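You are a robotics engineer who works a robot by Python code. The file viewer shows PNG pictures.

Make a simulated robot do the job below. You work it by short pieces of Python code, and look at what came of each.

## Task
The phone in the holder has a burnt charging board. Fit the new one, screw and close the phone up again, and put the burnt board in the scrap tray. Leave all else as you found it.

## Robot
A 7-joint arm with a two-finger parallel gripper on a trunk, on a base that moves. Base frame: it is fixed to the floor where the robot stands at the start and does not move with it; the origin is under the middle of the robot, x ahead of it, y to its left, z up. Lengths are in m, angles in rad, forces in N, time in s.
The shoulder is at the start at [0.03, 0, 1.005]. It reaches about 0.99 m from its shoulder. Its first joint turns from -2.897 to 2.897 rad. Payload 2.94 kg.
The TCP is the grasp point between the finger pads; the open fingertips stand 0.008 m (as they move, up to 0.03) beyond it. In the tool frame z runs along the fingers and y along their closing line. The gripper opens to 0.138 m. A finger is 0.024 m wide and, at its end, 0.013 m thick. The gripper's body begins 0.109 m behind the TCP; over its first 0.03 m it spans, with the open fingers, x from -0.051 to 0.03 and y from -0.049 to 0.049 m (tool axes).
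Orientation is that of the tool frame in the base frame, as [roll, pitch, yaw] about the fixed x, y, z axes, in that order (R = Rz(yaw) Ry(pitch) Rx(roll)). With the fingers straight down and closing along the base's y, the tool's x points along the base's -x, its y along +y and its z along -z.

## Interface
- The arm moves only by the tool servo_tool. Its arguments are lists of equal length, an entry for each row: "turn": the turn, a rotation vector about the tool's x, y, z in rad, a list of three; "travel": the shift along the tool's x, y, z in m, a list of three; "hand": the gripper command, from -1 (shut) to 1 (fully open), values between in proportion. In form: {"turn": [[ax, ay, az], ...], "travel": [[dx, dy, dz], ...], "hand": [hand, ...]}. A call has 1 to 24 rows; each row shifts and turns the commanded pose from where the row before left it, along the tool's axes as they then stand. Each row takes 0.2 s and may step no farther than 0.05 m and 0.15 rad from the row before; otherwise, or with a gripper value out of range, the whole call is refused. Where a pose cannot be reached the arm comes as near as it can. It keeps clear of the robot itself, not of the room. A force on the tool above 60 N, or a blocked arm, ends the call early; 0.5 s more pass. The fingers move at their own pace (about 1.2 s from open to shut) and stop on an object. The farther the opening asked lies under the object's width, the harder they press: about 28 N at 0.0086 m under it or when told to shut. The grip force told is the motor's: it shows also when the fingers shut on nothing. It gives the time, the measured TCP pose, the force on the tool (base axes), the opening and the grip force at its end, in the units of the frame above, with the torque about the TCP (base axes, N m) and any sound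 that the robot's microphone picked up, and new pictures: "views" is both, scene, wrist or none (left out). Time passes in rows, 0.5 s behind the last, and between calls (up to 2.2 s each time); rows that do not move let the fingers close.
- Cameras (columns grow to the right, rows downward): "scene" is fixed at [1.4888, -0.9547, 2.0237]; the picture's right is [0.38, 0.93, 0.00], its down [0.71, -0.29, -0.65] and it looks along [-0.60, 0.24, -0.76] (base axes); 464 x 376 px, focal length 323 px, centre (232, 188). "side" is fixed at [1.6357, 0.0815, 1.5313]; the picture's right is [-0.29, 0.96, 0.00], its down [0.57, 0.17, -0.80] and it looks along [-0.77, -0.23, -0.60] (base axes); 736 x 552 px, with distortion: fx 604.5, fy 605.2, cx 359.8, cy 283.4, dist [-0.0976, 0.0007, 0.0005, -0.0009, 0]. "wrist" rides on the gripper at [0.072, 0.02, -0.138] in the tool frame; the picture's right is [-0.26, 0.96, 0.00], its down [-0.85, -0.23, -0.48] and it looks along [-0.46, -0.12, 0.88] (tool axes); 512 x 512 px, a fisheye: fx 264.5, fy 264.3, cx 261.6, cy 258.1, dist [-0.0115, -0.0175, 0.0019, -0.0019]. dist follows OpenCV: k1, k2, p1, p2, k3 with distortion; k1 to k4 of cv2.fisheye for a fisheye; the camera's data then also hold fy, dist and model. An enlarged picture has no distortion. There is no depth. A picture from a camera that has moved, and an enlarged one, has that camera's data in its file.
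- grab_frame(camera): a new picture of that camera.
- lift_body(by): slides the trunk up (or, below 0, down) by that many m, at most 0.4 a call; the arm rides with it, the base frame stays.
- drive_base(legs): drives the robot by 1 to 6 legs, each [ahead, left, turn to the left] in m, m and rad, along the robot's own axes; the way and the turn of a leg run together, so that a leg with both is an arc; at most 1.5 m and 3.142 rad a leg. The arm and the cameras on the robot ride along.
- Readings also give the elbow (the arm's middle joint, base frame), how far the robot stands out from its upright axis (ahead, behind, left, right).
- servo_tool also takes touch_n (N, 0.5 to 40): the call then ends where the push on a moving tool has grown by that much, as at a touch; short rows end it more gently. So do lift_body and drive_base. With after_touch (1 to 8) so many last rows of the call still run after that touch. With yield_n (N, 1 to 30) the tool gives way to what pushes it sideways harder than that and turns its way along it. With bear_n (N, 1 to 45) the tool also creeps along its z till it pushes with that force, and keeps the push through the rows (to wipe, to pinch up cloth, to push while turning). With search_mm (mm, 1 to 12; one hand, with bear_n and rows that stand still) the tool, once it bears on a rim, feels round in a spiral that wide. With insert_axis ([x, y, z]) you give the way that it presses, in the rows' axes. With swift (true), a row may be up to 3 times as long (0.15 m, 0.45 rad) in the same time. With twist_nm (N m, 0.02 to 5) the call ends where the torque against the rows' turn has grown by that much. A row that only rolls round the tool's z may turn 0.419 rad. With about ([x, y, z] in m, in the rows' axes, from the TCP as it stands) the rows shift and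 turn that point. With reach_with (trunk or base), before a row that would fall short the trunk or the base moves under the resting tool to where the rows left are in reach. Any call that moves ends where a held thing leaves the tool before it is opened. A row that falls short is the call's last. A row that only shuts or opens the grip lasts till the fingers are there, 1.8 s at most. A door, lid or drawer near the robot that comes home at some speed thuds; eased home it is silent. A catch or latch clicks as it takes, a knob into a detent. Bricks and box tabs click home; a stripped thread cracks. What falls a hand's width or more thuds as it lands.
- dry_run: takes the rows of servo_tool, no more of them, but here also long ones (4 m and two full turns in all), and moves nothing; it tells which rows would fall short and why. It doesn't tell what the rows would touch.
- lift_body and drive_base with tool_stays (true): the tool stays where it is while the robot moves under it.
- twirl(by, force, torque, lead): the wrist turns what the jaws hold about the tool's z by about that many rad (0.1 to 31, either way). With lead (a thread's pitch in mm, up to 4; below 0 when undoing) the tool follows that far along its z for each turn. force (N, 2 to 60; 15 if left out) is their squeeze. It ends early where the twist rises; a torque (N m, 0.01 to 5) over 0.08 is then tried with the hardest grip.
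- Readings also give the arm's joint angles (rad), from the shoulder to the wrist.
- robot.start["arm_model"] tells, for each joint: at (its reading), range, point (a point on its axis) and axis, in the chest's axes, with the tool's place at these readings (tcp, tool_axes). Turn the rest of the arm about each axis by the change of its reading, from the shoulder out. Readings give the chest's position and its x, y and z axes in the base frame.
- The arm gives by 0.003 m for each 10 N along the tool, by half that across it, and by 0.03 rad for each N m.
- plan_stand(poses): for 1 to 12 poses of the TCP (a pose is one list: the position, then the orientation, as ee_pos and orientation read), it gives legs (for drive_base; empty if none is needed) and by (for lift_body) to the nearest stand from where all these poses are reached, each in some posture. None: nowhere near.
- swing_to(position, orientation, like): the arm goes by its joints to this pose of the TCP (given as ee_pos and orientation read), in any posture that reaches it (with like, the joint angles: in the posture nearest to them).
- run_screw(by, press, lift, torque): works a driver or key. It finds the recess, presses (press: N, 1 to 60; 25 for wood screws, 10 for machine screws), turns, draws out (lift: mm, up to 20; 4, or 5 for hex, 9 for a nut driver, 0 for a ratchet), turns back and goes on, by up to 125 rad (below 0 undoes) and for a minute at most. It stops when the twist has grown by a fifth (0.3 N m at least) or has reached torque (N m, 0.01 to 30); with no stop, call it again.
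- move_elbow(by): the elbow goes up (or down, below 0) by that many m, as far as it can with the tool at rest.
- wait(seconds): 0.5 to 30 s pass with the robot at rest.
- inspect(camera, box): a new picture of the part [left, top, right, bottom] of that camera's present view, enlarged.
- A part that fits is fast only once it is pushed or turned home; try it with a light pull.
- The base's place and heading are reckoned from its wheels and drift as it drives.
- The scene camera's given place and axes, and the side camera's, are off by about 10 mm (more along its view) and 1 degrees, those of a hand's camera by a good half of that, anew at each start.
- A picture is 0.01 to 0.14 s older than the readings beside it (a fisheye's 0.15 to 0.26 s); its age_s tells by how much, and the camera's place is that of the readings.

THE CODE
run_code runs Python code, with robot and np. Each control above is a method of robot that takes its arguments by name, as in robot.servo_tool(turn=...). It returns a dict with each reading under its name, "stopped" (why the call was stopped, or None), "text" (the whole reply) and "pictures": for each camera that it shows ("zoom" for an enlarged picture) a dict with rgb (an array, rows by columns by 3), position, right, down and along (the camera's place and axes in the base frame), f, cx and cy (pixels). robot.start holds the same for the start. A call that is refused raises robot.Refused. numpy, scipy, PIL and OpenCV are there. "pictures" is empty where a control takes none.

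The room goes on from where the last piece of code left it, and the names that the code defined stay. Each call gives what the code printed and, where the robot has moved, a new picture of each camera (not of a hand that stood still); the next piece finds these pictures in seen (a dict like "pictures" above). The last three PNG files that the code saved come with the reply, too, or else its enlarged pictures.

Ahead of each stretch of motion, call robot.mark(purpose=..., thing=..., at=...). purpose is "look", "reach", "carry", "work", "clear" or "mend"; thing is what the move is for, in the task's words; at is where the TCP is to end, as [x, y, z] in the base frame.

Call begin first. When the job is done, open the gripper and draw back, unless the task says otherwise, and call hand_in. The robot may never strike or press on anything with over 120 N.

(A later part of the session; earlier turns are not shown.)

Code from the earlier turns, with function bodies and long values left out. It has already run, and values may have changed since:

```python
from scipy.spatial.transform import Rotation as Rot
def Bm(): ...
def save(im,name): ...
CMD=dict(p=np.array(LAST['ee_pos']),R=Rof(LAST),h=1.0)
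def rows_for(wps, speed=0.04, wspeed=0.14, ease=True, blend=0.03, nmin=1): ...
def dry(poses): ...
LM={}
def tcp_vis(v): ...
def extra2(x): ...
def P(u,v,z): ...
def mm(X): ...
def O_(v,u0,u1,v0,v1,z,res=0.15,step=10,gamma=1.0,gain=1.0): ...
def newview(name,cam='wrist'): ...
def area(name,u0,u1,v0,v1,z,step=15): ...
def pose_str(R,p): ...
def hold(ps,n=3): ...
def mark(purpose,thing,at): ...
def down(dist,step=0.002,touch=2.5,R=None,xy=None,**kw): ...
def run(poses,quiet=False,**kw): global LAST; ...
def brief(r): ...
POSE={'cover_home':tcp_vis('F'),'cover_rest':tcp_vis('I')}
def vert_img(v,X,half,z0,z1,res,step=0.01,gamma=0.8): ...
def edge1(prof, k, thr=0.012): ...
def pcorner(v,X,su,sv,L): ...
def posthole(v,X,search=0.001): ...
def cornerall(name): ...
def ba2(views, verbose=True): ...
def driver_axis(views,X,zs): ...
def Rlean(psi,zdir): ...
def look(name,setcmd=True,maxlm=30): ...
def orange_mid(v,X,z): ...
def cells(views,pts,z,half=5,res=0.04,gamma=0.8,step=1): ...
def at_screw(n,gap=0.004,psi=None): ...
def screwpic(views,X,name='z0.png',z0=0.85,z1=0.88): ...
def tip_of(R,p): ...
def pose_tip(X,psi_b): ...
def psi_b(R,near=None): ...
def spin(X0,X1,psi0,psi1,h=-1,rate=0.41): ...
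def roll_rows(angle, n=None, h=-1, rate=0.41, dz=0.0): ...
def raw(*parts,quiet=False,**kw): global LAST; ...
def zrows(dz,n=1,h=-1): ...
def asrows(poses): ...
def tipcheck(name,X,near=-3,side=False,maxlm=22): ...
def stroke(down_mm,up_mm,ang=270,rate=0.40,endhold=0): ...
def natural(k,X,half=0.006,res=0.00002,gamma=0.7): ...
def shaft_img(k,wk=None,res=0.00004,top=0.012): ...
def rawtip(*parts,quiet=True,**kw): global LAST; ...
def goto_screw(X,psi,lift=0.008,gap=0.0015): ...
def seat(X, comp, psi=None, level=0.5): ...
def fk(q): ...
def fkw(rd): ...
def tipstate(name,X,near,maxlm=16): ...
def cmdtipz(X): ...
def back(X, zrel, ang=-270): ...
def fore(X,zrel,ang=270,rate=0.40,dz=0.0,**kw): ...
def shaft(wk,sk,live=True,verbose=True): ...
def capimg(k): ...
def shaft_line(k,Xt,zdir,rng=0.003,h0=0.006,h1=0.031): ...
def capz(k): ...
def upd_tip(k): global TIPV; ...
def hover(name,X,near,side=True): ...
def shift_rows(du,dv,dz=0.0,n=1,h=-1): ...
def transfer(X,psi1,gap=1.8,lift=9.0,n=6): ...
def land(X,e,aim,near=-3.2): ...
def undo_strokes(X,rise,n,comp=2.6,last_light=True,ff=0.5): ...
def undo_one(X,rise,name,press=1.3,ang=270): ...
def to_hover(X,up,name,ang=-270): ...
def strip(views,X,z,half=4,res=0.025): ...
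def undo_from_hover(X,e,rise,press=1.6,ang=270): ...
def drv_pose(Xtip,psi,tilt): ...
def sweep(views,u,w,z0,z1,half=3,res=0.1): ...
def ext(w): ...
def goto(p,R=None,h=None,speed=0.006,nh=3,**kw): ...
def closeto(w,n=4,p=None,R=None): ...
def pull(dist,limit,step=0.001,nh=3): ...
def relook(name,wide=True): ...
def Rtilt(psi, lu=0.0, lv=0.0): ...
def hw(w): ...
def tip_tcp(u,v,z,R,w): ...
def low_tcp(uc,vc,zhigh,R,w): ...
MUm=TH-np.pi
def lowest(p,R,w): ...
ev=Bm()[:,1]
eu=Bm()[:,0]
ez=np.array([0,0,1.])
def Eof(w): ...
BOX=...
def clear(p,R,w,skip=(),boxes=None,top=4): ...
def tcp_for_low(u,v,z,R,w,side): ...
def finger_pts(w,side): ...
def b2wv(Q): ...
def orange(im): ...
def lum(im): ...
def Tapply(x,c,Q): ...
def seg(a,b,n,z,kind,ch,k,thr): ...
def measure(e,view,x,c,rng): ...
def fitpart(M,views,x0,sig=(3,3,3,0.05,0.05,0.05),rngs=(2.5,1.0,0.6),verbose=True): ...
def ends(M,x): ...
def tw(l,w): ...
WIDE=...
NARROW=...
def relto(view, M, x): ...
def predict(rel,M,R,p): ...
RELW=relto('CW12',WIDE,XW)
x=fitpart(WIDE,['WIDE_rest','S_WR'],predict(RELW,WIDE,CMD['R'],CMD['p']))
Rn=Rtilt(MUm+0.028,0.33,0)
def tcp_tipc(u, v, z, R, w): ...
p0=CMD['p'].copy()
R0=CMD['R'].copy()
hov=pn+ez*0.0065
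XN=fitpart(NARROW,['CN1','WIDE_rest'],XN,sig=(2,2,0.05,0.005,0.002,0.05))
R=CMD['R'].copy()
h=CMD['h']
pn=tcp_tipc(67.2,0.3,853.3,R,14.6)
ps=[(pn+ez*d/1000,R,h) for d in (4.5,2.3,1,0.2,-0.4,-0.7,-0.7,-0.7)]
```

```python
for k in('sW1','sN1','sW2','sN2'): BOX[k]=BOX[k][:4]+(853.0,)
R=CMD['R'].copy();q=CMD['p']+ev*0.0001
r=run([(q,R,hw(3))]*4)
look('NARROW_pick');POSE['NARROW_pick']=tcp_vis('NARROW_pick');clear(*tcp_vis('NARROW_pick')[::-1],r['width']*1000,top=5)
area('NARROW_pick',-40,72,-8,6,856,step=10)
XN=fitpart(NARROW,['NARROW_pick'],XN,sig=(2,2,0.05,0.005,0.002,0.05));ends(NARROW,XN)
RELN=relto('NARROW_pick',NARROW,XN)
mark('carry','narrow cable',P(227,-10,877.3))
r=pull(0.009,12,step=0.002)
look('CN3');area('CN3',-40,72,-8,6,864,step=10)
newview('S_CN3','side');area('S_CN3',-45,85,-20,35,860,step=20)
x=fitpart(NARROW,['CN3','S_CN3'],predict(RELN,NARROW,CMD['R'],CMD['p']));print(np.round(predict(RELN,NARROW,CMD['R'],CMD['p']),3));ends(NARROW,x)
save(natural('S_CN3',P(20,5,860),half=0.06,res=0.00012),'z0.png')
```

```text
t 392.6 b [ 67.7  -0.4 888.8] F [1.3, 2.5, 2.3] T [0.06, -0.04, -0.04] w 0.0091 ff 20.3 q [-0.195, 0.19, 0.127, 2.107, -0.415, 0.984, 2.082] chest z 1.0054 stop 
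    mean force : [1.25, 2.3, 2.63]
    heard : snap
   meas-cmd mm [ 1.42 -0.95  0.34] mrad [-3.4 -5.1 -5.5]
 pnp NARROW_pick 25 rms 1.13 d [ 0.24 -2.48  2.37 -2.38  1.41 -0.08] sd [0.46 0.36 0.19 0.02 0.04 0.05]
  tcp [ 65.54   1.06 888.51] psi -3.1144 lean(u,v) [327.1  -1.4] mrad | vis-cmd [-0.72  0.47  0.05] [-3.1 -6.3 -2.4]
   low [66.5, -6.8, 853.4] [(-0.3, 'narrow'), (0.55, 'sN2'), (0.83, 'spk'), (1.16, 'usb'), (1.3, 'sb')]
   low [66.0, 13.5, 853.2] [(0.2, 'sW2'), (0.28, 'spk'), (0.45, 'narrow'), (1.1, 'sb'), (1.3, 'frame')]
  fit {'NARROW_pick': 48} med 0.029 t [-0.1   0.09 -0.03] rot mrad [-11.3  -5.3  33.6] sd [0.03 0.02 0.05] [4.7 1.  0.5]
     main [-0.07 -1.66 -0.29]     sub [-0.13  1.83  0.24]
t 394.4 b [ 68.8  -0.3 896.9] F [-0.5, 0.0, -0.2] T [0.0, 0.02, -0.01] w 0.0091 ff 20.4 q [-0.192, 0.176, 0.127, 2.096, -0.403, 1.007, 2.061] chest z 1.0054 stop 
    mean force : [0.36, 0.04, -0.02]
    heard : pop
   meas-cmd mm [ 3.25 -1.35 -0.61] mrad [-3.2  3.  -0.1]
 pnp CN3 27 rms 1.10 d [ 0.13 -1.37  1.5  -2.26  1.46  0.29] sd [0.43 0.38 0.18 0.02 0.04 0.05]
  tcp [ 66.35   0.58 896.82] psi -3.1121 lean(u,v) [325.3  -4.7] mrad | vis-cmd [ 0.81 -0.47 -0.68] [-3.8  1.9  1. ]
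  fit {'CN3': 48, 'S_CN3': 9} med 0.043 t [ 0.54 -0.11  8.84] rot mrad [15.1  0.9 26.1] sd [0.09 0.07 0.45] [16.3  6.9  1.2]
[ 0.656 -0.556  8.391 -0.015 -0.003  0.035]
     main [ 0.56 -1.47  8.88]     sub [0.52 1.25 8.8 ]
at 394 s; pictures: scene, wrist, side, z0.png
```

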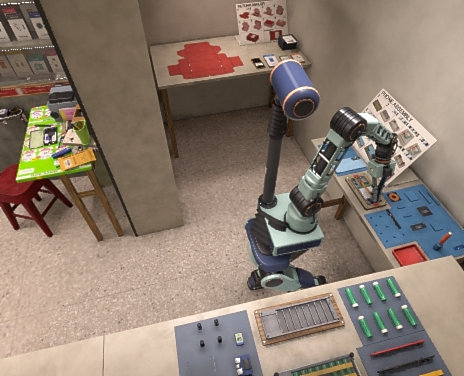

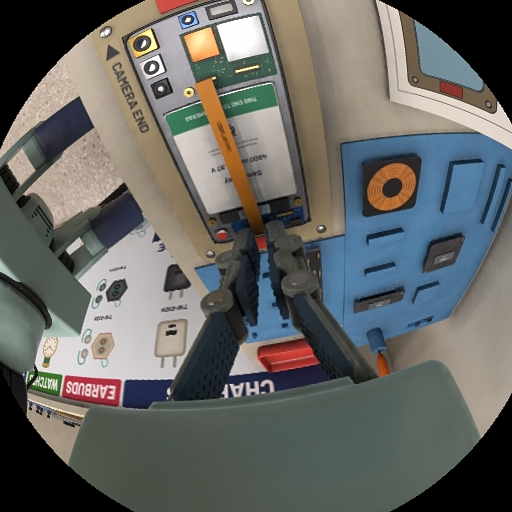

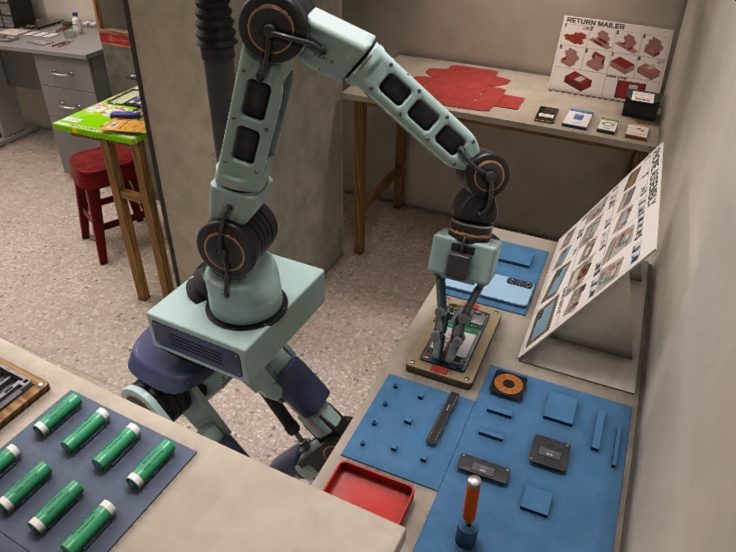

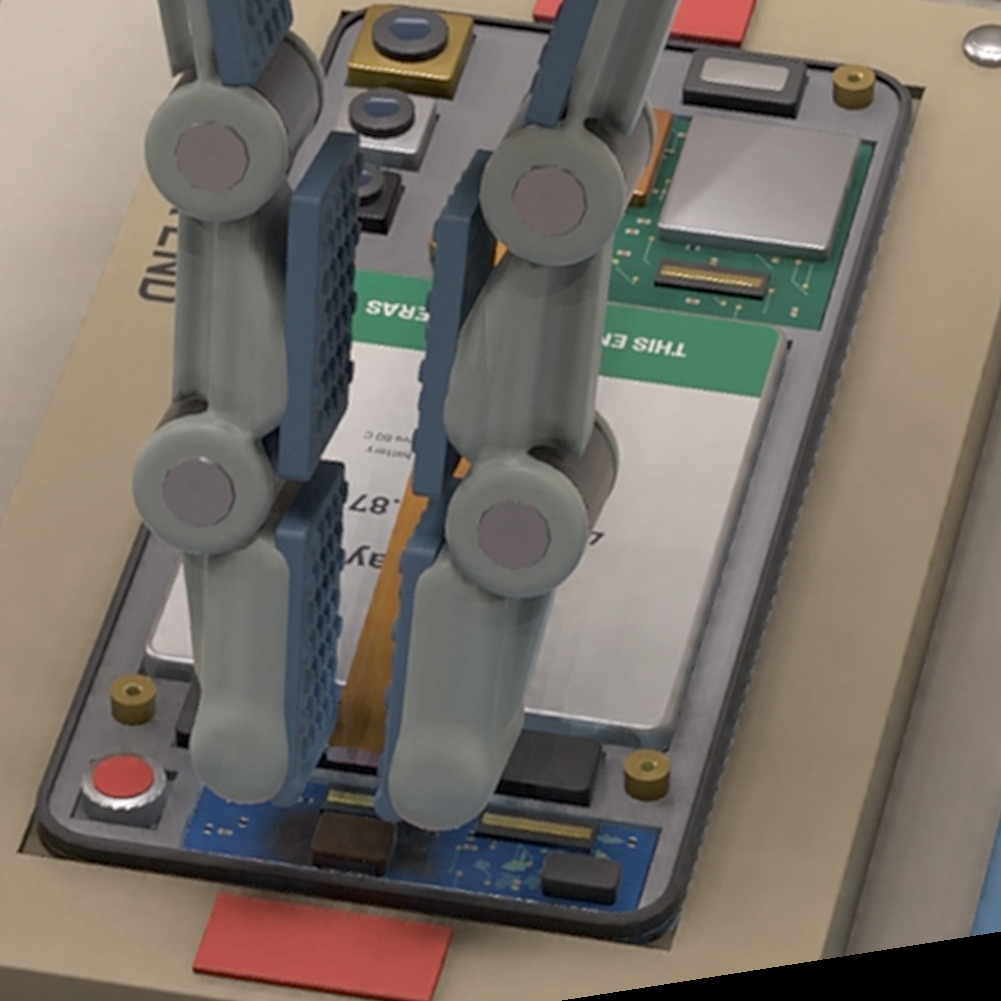

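```python
def tcp_for_part(rel,M,x):
    Rb=Rot.from_rotvec(x[3:]).as_matrix()@rel[0].T;pb=M['c']+np.array(x[:3])-Rb@rel[1]
    return Bm()@Rb,P(*pb)
x[2]=8.6;x[3]=-0.005;x[4]=-0.001
RELN=relto('CN3',NARROW,x)
Rt_,tgt=tcp_for_part(RELN,NARROW,np.array([160.8,-9,-11.3,-0.005,0,0]));print(pose_str(Rt_,tgt))
R=CMD['R'].copy();h=CMD['h'];p0=CMD['p'].copy()
mark('carry','narrow cable',tgt)
ps=rows_for([(p0+ez*0.006,R,h),(np.r_[tgt[:2],p0[2]+0.004],Rt_,h),(tgt+ez*0.006,Rt_,h)],speed=0.028,blend=0.008)
print([mm(p).round().tolist() for p,R_,h_ in ps]);dry(ps)
r=run(hold(ps,2))
for n in ['k_s40','k_s41','k_s50','k_s51']: LM[n]['off']=True
look('CN4');area('CN4',120,235,-16,-4,851,step=10);area('CN4',60,85,-22,36,853,step=10)
newview('S_CN4','side');area('S_CN4',120,235,-16,-4,851,step=20);area('S_CN4',60,85,-22,36,853,step=12)
x=fitpart(NARROW,['CN4','S_CN4'],predict(RELN,NARROW,CMD['R'],CMD['p']));print(np.round(predict(RELN,NARROW,CMD['R'],CMD['p']),3));ends(NARROW,x)
save(O_('CN4',110,245,-35,60,850,res=0.12,step=5,gamma=0.7),'z0.png')
save(np.hstack([O_(k,56,90,-26,40,852.1,res=0.07,step=2,gamma=0.7) for k in('CN4','S_CN4')]),'z1.png')
```

```text
tcp [226.67  -9.61 876.88] psi -3.1383 lean(u,v) [324.2 -13.1] mrad
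[[73.0, 0.0, 903.0], [97.0, -1.0, 902.0], [122.0, -3.0, 902.0], [146.0, -4.0, 902.0], [171.0, -6.0, 902.0], [195.0, -8.0, 901.0], [220.0, -9.0, 901.0], [227.0, -10.0, 890.0], [227.0, -10.0, 883.0]]
every row is in reach
t 396.7 b [227.8 -11.2 882.3] F [-0.6, 0.1, 0.5] T [0.0, 0.03, 0.01] w 0.0091 ff 20.1 q [0.056, 0.152, -0.066, 2.175, -0.435, 0.815, 1.707] chest z 1.0054 stop 
    mean force : [0.27, 0.3, -0.19]
   meas-cmd mm [ 1.13 -1.58 -0.58] mrad [ 7.2  4.2 -3.6]
 pnp CN4 16 rms 1.00 d [-1.25  1.    3.09 -1.91  2.26  0.9 ] sd [0.73 0.75 0.36 0.05 0.05 0.07]
  tcp [225.99 -10.25 883.31] psi -3.1407 lean(u,v) [319.4  -7.8] mrad | vis-cmd [-0.67 -0.64  0.43] [ 5.8  5.1 -0.5]
  fit {'CN4': 48, 'S_CN4': 8} med 0.027 t [159.93  -9.42  -4.32] rot mrad [-13.8  14.6  -1.7] sd [0.05 0.05 0.3 ] [15.4  4.6  0.9]
[159.962  -9.429  -4.617   0.001   0.005  -0.   ]
     main [159.94  -9.33  -3.56]     sub [159.92  -9.51  -5.08]
at 397 s; pictures: scene, wrist, side, z0.png, z1.png
```

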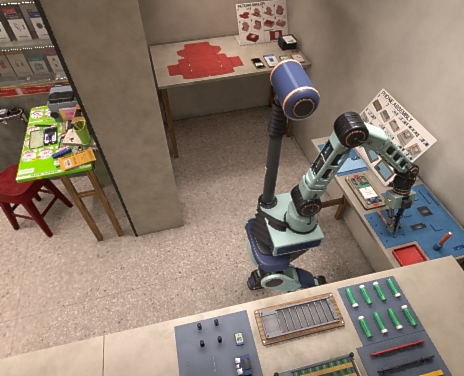

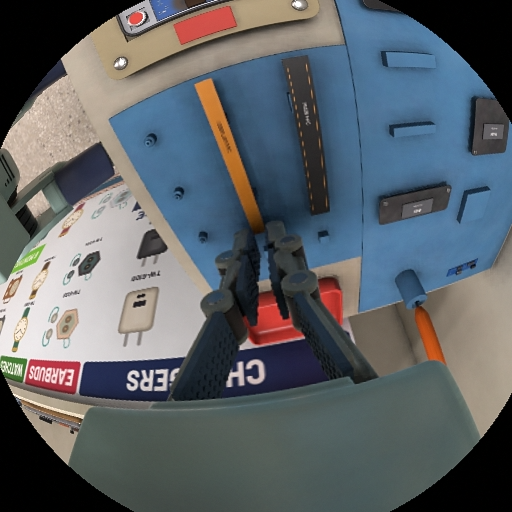

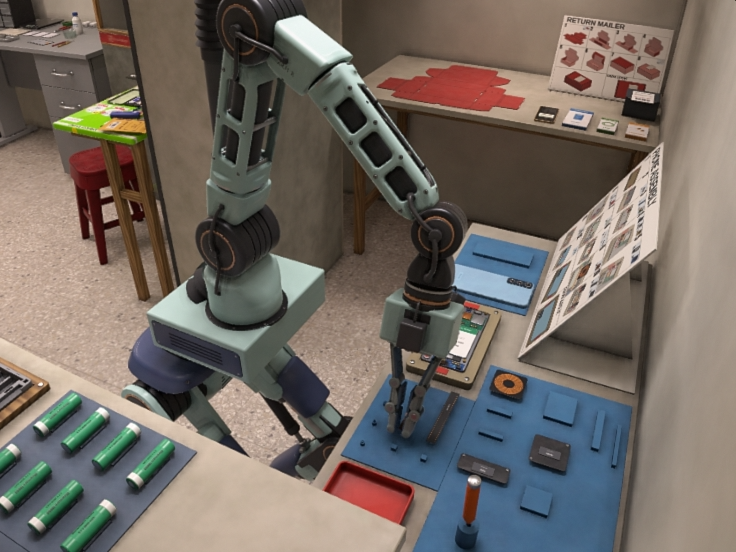

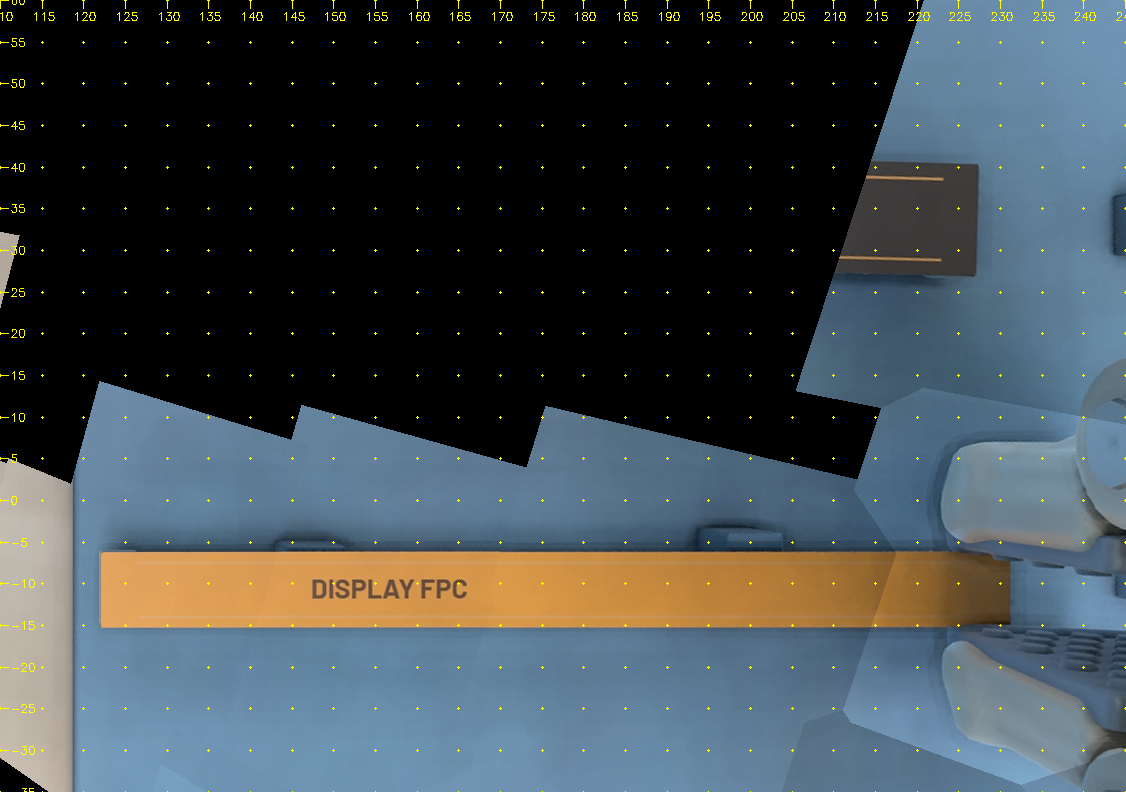

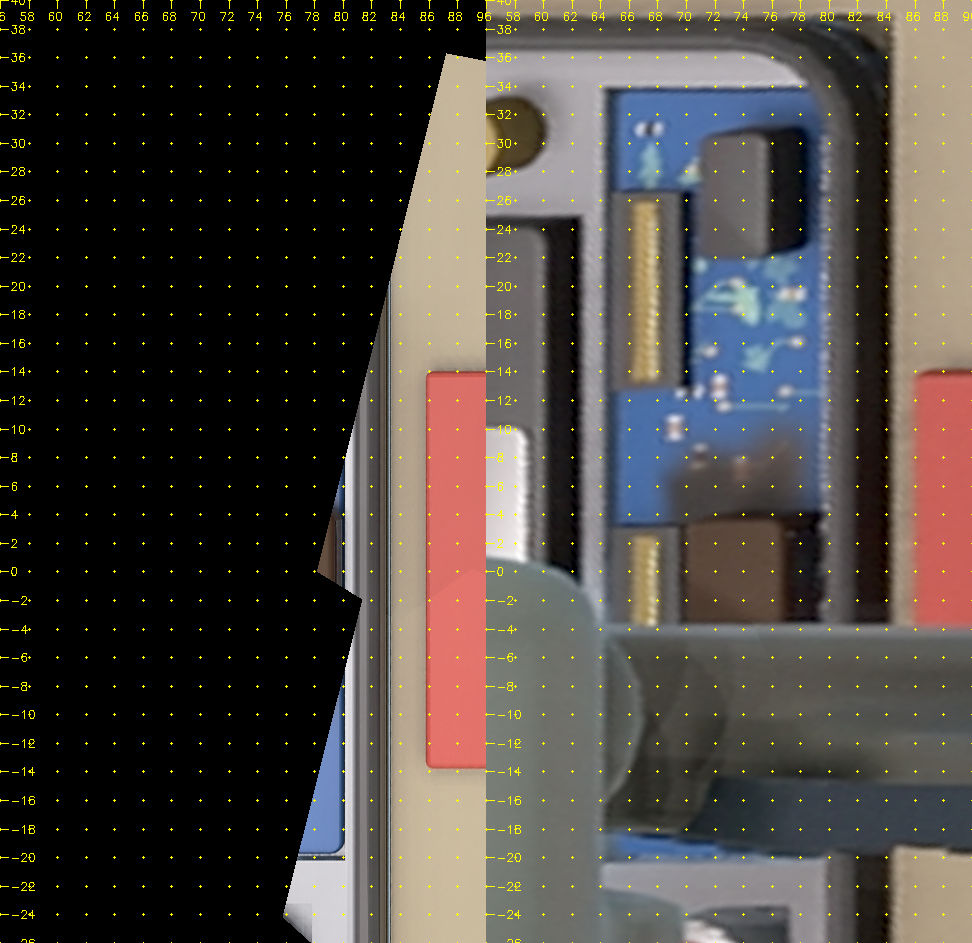

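```python
R=CMD['R'].copy();h=CMD['h'];p0=CMD['p'].copy()
r=run([(p0-ez*d/1000+ev*0.0003,R,h) for d in (2.3,4.4,5.6,6.3,6.3,6.3)],touch_n=1.8)
look('NARROW_rest');POSE['NARROW_rest']=tcp_vis('NARROW_rest');area('NARROW_rest',120,235,-16,42,845,step=10)
x=fitpart(NARROW,['NARROW_rest'],predict(RELN,NARROW,CMD['R'],CMD['p']),sig=(2,2,0.3,0.01,0.005,0.05));ends(NARROW,x);XN_rest=x
newview('S_NR','side');area('S_NR',300,440,-70,70,850,step=25);area('S_NR',360,390,190,250,840,step=15)
area('NARROW_rest',300,430,-60,70,850,step=14)
save(np.hstack([O_(k,290,450,-80,90,855,res=0.22,step=10,gamma=0.7) for k in('NARROW_rest','S_NR')]),'z0.png')
save(np.hstack([O_(k,355,395,185,255,838.3,res=0.08,step=2,gamma=0.7) for k in('J','B','S_NR')]),'z1.png')
```

```text
t 398.2 b [228.1 -10.3 876.7] F [-0.2, 0.3, -1.0] T [0.0, -0.02, 0.01] w 0.0091 ff 19.5 q [0.056, 0.164, -0.068, 2.178, -0.44, 0.801, 1.716] chest z 1.0054 stop stopped in row 5: the force on the tool changed by as much as was asked; the commanded pose now lies on the ro
   meas-cmd mm [ 2.08 -0.39 -0.31] mrad [ 1.4  0.  -3.2]
 pnp NARROW_rest 16 rms 1.08 d [-0.35 -1.56  2.82 -2.59  1.59  0.62] sd [0.71 0.72 0.36 0.05 0.05 0.07]
  tcp [225.41  -9.38 877.61] psi -3.1404 lean(u,v) [320.   -6.9] mrad | vis-cmd [-0.58  0.56  0.6 ] [ 0.8 -0.6  0.6]
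  fit {'NARROW_rest': 48} med 0.036 t [159.44  -8.67 -10.12] rot mrad [-10.3  12.4   1.3] sd [0.05 0.03 0.19] [8.3 2.9 0.6]
     main [159.44  -8.73  -9.48]     sub [159.43  -8.6  -10.77]
at 398 s; pictures: scene, wrist, side, z0.png, z1.png
```

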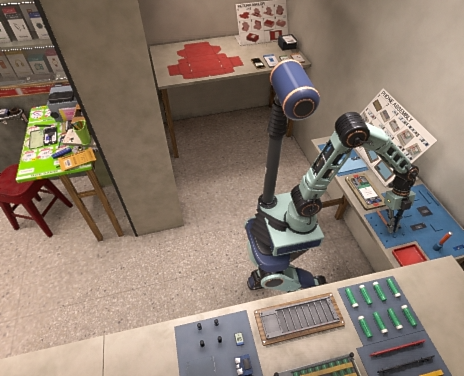

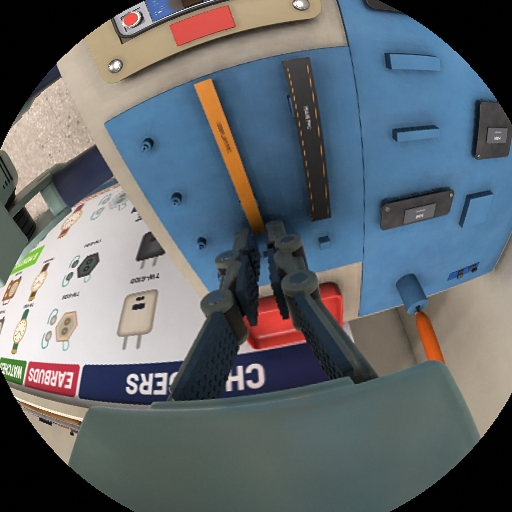

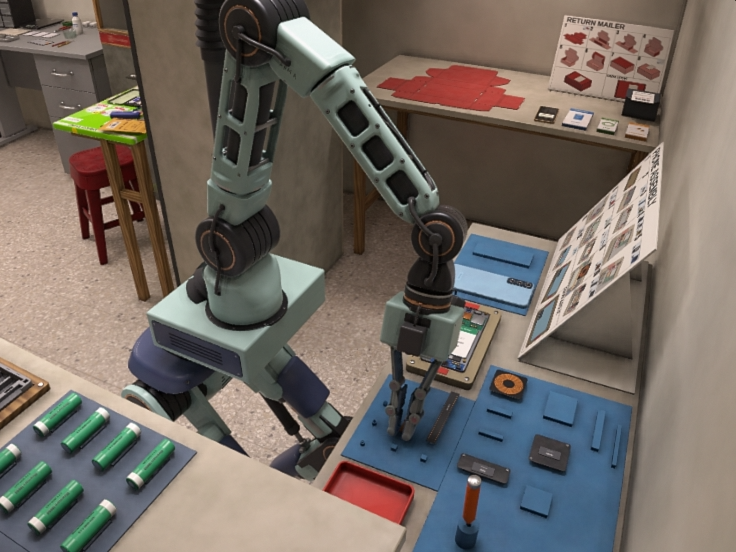

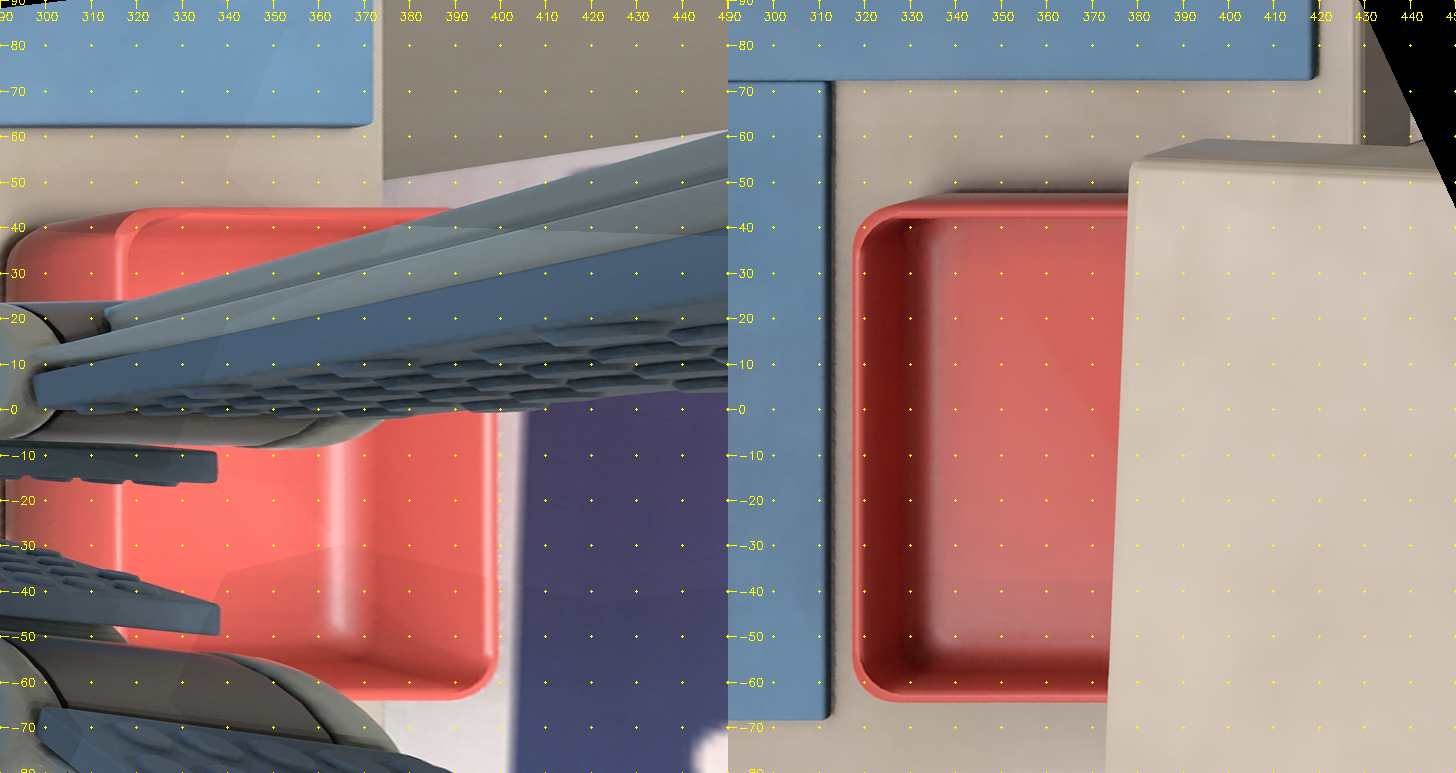

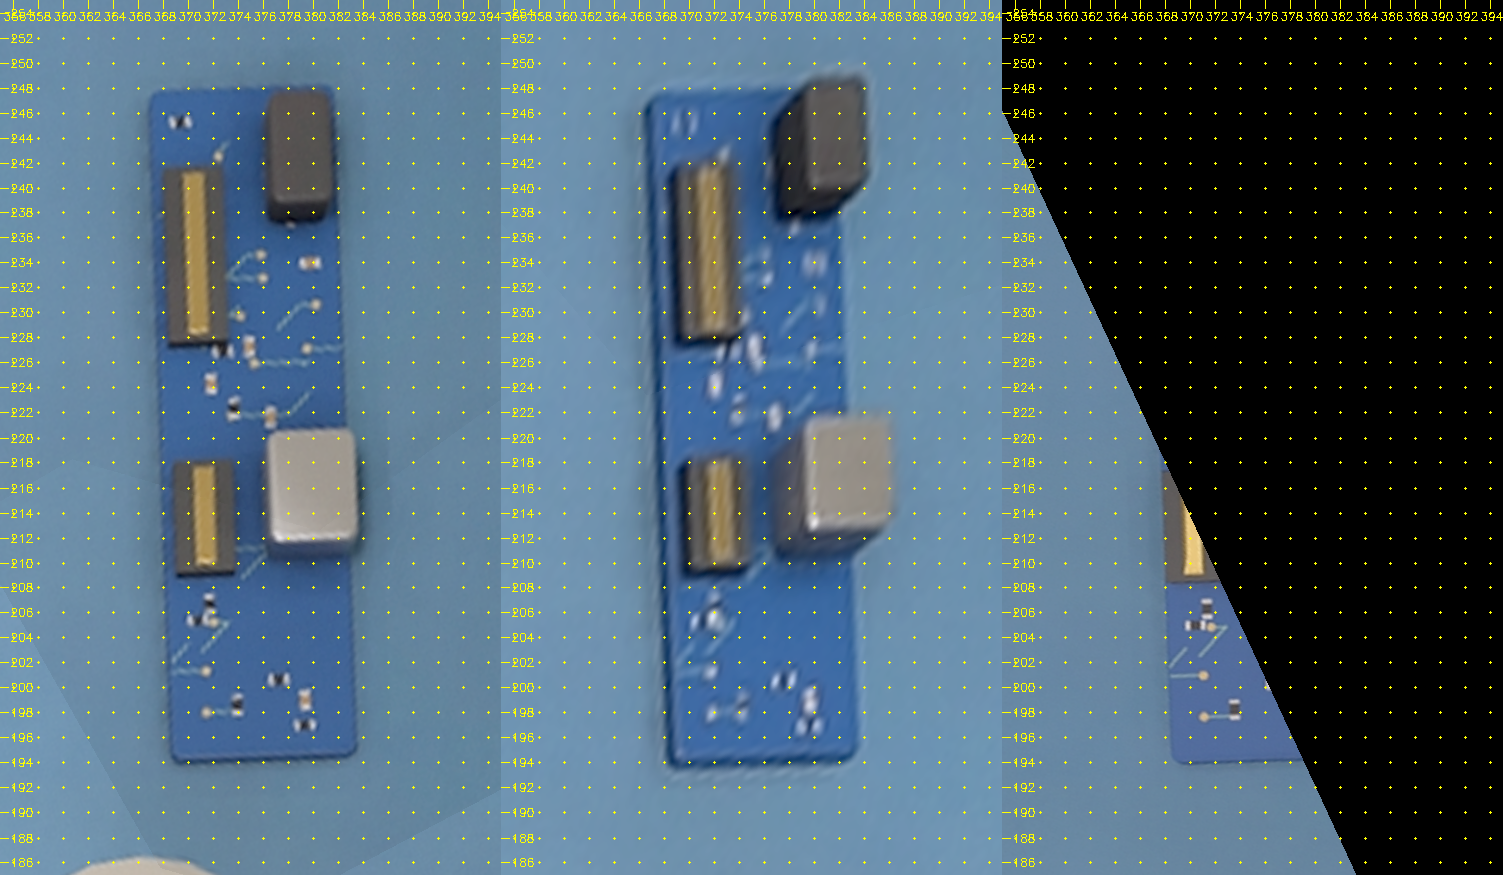

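```python
BOX.pop('narrow',None)
Rb_=Rtilt(MUm,0.17,0)
pb_=tcp_tipc(73.8,0.05,852.1,Rb_,13);print(mm(pb_));clear(pb_,Rb_,13,top=6);clear(pb_-ez*0.0004,Rb_,9.3,top=6)
p0=CMD['p'].copy();R0=CMD['R'].copy()
mark('clear','narrow cable',p0+ez*0.015)
r=run([(p0,R0,hw(14))]*2,quiet=True)
hov=pb_+ez*0.008
ps=rows_for([(p0+ez*0.008,R0,hw(14)),(p0+ez*0.026-eu*0.004,R0,hw(14)),(hov+ez*0.009,Rb_,hw(14)),(hov,Rb_,hw(14))],speed=0.028,blend=0.008)
print(len(ps),[round(lowest(p,R,(h+1)*69),1) for p,R,h in ps]);print([mm(p)[:2].round().tolist() for p,R,h in ps]);dry(ps)
mark('reach','burnt charging board',pb_)
r=run(hold(ps,2))
look('BO1');area('BO1',60,85,-22,36,853,step=8);area('BO1',120,235,-16,42,845,step=12)
save(O_('BO1',50,100,-30,40,852.1,res=0.07,step=2,gamma=0.7),'z0.png')
newview('S_BO1','side');area('S_BO1',120,235,-16,42,845,step=20)
XN_rest=fitpart(NARROW,['S_BO1'],[159.5,-8.7,-11.3,0,0,0],sig=(2,2,0.03,0.005,0.001,0.05));XW_rest=fitpart(WIDE,['S_BO1'],[161.3,15.9,-11.3,0,0,-0.026],sig=(2,2,0.03,0.005,0.001,0.05))
```

```text
[ 78.1    0.05 887.44]
   low [73.6, -9.9, 852.1] [(-0.0, 'sb'), (0.2, 'frame'), (0.48, 'rimE'), (1.9, 'sN2'), (2.06, 'usb'), (2.33, 'tab')]
   low [73.6, 9.9, 852.1] [(-0.0, 'sb'), (0.2, 'frame'), (0.48, 'rimE'), (1.16, 'sW2'), (2.06, 'usb'), (2.33, 'tab')]
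   low [73.5, -8.0, 852.1] [(0.01, 'sb'), (0.21, 'frame'), (0.26, 'usb'), (0.49, 'rimE'), (1.17, 'sN2'), (2.36, 'tab')]
   low [73.5, 8.1, 852.1] [(0.01, 'sb'), (0.21, 'frame'), (0.26, 'usb'), (0.49, 'rimE'), (1.11, 'sW2'), (2.02, 'sN2')]
8 [np.float64(855.4), np.float64(867.9), np.float64(868.1), np.float64(868.3), np.float64(868.6), np.float64(869.0), np.float64(867.8), np.float64(860.2)]
[[224.0, -9.0], [207.0, -8.0], [179.0, -7.0], [152.0, -5.0], [124.0, -3.0], [97.0, -1.0], [79.0, 0.0], [78.0, 0.0]]
every row is in reach
t 401.4 b [ 80.7  -0.  894.7] F [0.6, -0.5, -0.4] T [0.03, -0.01, 0.0] w 0.0131 ff 0.1 q [-0.101, 0.131, 0.075, 2.126, -0.227, 0.922, 1.847] chest z 1.0054 stop 
    mean force : [-0.26, 0.35, -0.11]
   meas-cmd mm [ 2.57 -0.07 -0.74] mrad [ 0.6 -1.  -3.7]
 pnp BO1 28 rms 0.87 d [ 0.06 -2.08  3.33 -0.6   0.18 -0.02] sd [0.41 0.4  0.16 0.03 0.04 0.05]
  tcp [ 79.73  -0.18 894.39] psi 3.1408 lean(u,v) [172.1  -0.6] mrad | vis-cmd [ 1.63 -0.23 -1.05] [-0.4 -2.9 -0.8]
  fit {'S_BO1': 46} med 0.117 t [159.53  -9.13 -11.3 ] rot mrad [-2.5  0.3  2.3] sd [0.09 0.04 0.03] [4.9 1.  1.2]
  fit {'S_BO1': 46} med 0.052 t [160.02  15.75 -11.3 ] rot mrad [ -0.6   0.  -24.4] sd [0.09 0.03 0.03] [4.6 1.  1. ]
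at 401 s; pictures: scene, wrist, side, z0.png
```

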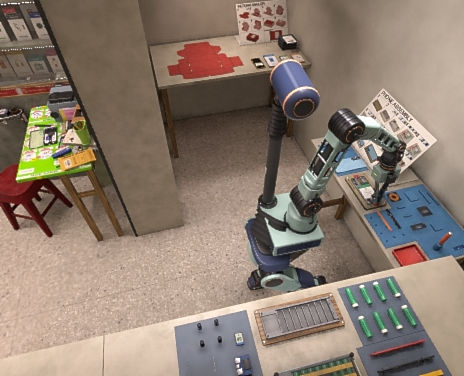

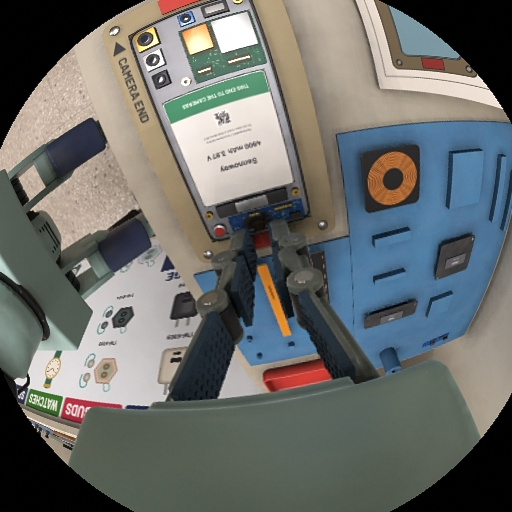

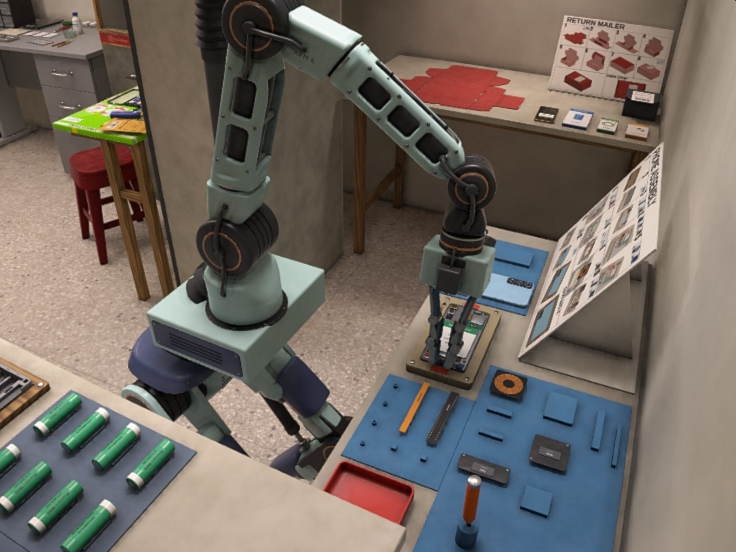

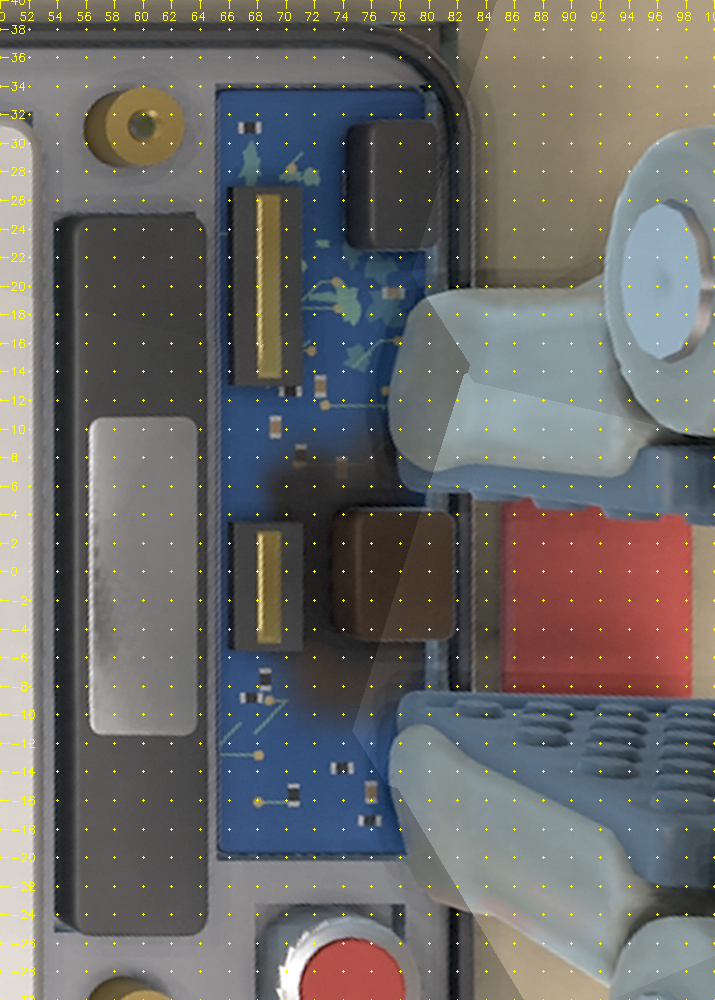

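```python
R=CMD['R'].copy();h=CMD['h']
pb_=tcp_tipc(74.0,0.05,852.1,R,13.1);print(mm(pb_))
ps=[(pb_+ez*d/1000,R,h) for d in (5,2.6,1.2,0.3,-0.3,-0.7,-0.7,-0.7)]
r=run(ps,touch_n=5)
look('BO2',setcmd=False);clear(*tcp_vis('BO2')[::-1],13.1,top=5)
save(natural('BO2',P(74,3,854),half=0.022,res=0.00006),'z0.png')
```

```text
[ 78.21   0.06 887.47]
t 403.2 b [ 78.5   0.8 887.6] F [-0.4, 0.2, 0.9] T [0.02, -0.01, -0.02] w 0.0131 ff 0.1 q [-0.106, 0.145, 0.075, 2.131, -0.23, 0.902, 1.857] chest z 1.0054 stop 
    mean force : [0.26, -0.39, 1.07]
   meas-cmd mm [0.33 0.71 0.83] mrad [ 1.   1.9 -2.9]
 pnp BO2 24 rms 0.76 d [ 0.35 -1.15  2.23 -1.39  0.38 -0.1 ] sd [0.47 0.41 0.17 0.03 0.04 0.05]
  tcp [ 77.56   0.41 887.72] psi 3.1405 lean(u,v) [171.2   0.2] mrad | vis-cmd [-0.65  0.35  0.95] [ 0.8  0.9 -0.2]
   low [73.1, -13.9, 852.4] [(0.26, 'sb'), (0.46, 'frame'), (0.82, 'rimE'), (1.59, 'sN2'), (1.79, 'usb')]
   low [73.2, 10.4, 852.4] [(0.27, 'sb'), (0.47, 'frame'), (0.83, 'rimE'), (0.93, 'sW2'), (2.52, 'usb')]
at 403 s; pictures: scene, wrist, side, z0.png
```

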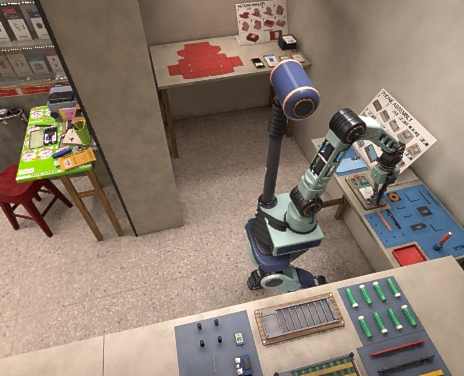

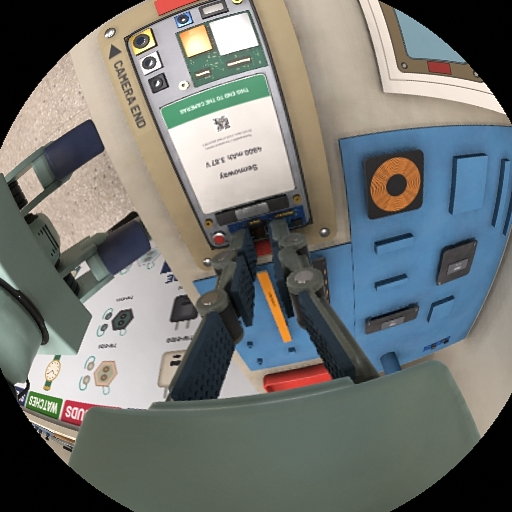

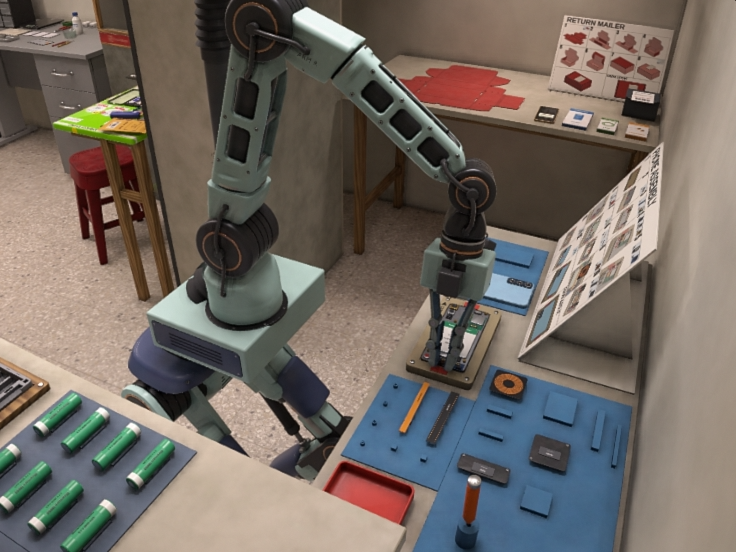

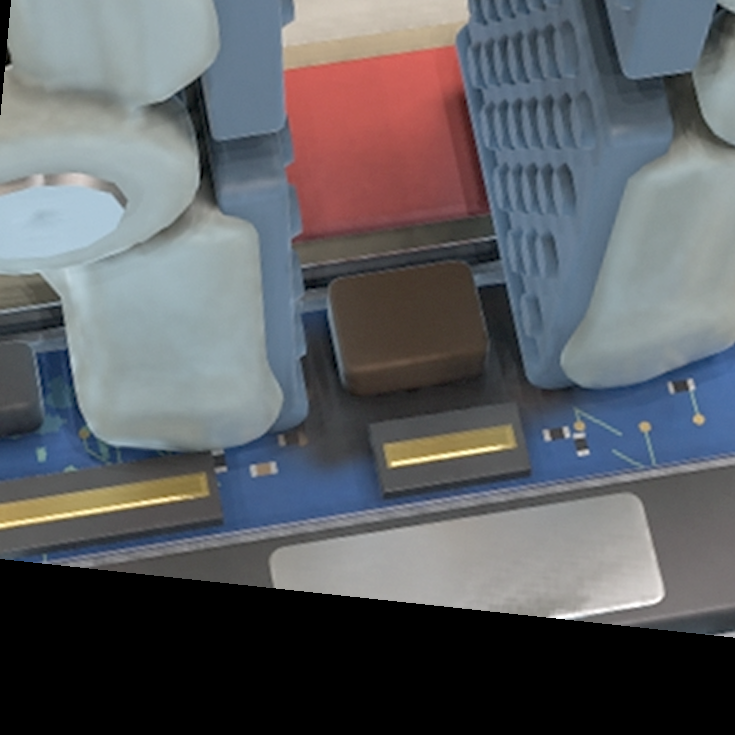

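```python
R=CMD['R'].copy();q=CMD['p']+eu*0.0005-ev*0.0003-ez*0.0007
r=run([(q,R,hw(2))]*4)
look('BOARD_home',setcmd=False);POSE['BOARD_home']=tcp_vis('BOARD_home');clear(*tcp_vis('BOARD_home')[::-1],r['width']*1000,top=5)
area('BOARD_home',60,85,-22,36,853,step=8)
a=O_('BOARD_home',56,96,-26,40,852.1,res=0.07,step=2,gamma=0.7)
if r['width']>0.008:
    mark('work','burnt charging board',q+ez*0.010)
    ps=[(q+ez*d/1000,R,hw(2)) for d in (1,2,3,4,5,6,7,8,9,10,10,10)]
    r=run(ps,touch_n=24)
    look('BO3');area('BO3',60,85,-22,36,861,step=8);area('BO3',60,85,-22,36,851,step=8)
    dz=mm(CMD['p'])[2]-mm(POSE['BOARD_home'][1])[2]
    save(np.hstack([a,O_('BO3',56,96,-26,40,852.1+dz,res=0.07,step=2,gamma=0.7)]),'z0.png')
    newview('S_BO3','side');area('S_BO3',60,85,-22,36,855,step=12)
    save(natural('S_BO3',P(72,5,857),half=0.045,res=0.0001),'z1.png')
```

```text
t 404.6 b [ 78.6   0.4 887.5] F [-3.5, 0.3, 0.3] T [-0.02, 0.06, 0.05] w 0.0088 ff 27.8 q [-0.105, 0.143, 0.075, 2.133, -0.229, 0.901, 1.854] chest z 1.0054 stop 
    mean force : [-3.07, 0.08, 0.42]
   meas-cmd mm [-0.11  0.62  1.43] mrad [ 1.   2.9 -1.9]
 pnp BOARD_home 25 rms 0.78 d [ 0.61 -0.89  2.   -1.4   0.39 -0.1 ] sd [0.45 0.39 0.17 0.03 0.04 0.05]
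  tcp [ 77.64   0.09 887.59] psi 3.1409 lean(u,v) [169.6   0.5] mrad | vis-cmd [-1.07  0.33  1.52] [1.  2.5 0.3]
   low [73.1, -12.1, 852.7] [(0.05, 'usb'), (0.61, 'sb'), (0.81, 'frame'), (1.1, 'sN2'), (1.17, 'rimE')]
   low [73.1, 7.9, 852.7] [(0.13, 'usb'), (0.62, 'sb'), (0.82, 'frame'), (1.05, 'sW2'), (1.18, 'rimE')]
t 407.2 b [ 80.9   0.1 897.5] F [-0.3, -0.3, 0.5] T [-0.01, 0.0, 0.01] w 0.0088 ff 28.5 q [-0.103, 0.126, 0.073, 2.124, -0.225, 0.927, 1.843] chest z 1.0054 stop 
    mean force : [-0.25, -0.22, 0.05]
    heard : pop
   meas-cmd mm [2.15 0.35 1.43] mrad [-2.1  2.9 -4.4]
 pnp BO3 29 rms 0.83 d [ 1.31 -2.41  2.9  -1.52  0.23  0.25] sd [0.38 0.41 0.16 0.04 0.04 0.05]
  tcp [ 79.34  -0.45 897.21] psi 3.1407 lean(u,v) [171.3   0.2] mrad | vis-cmd [ 0.63 -0.21  1.14] [0.8 0.8 0. ]
at 407 s; pictures: scene, wrist, side, z0.png, z1.png
```

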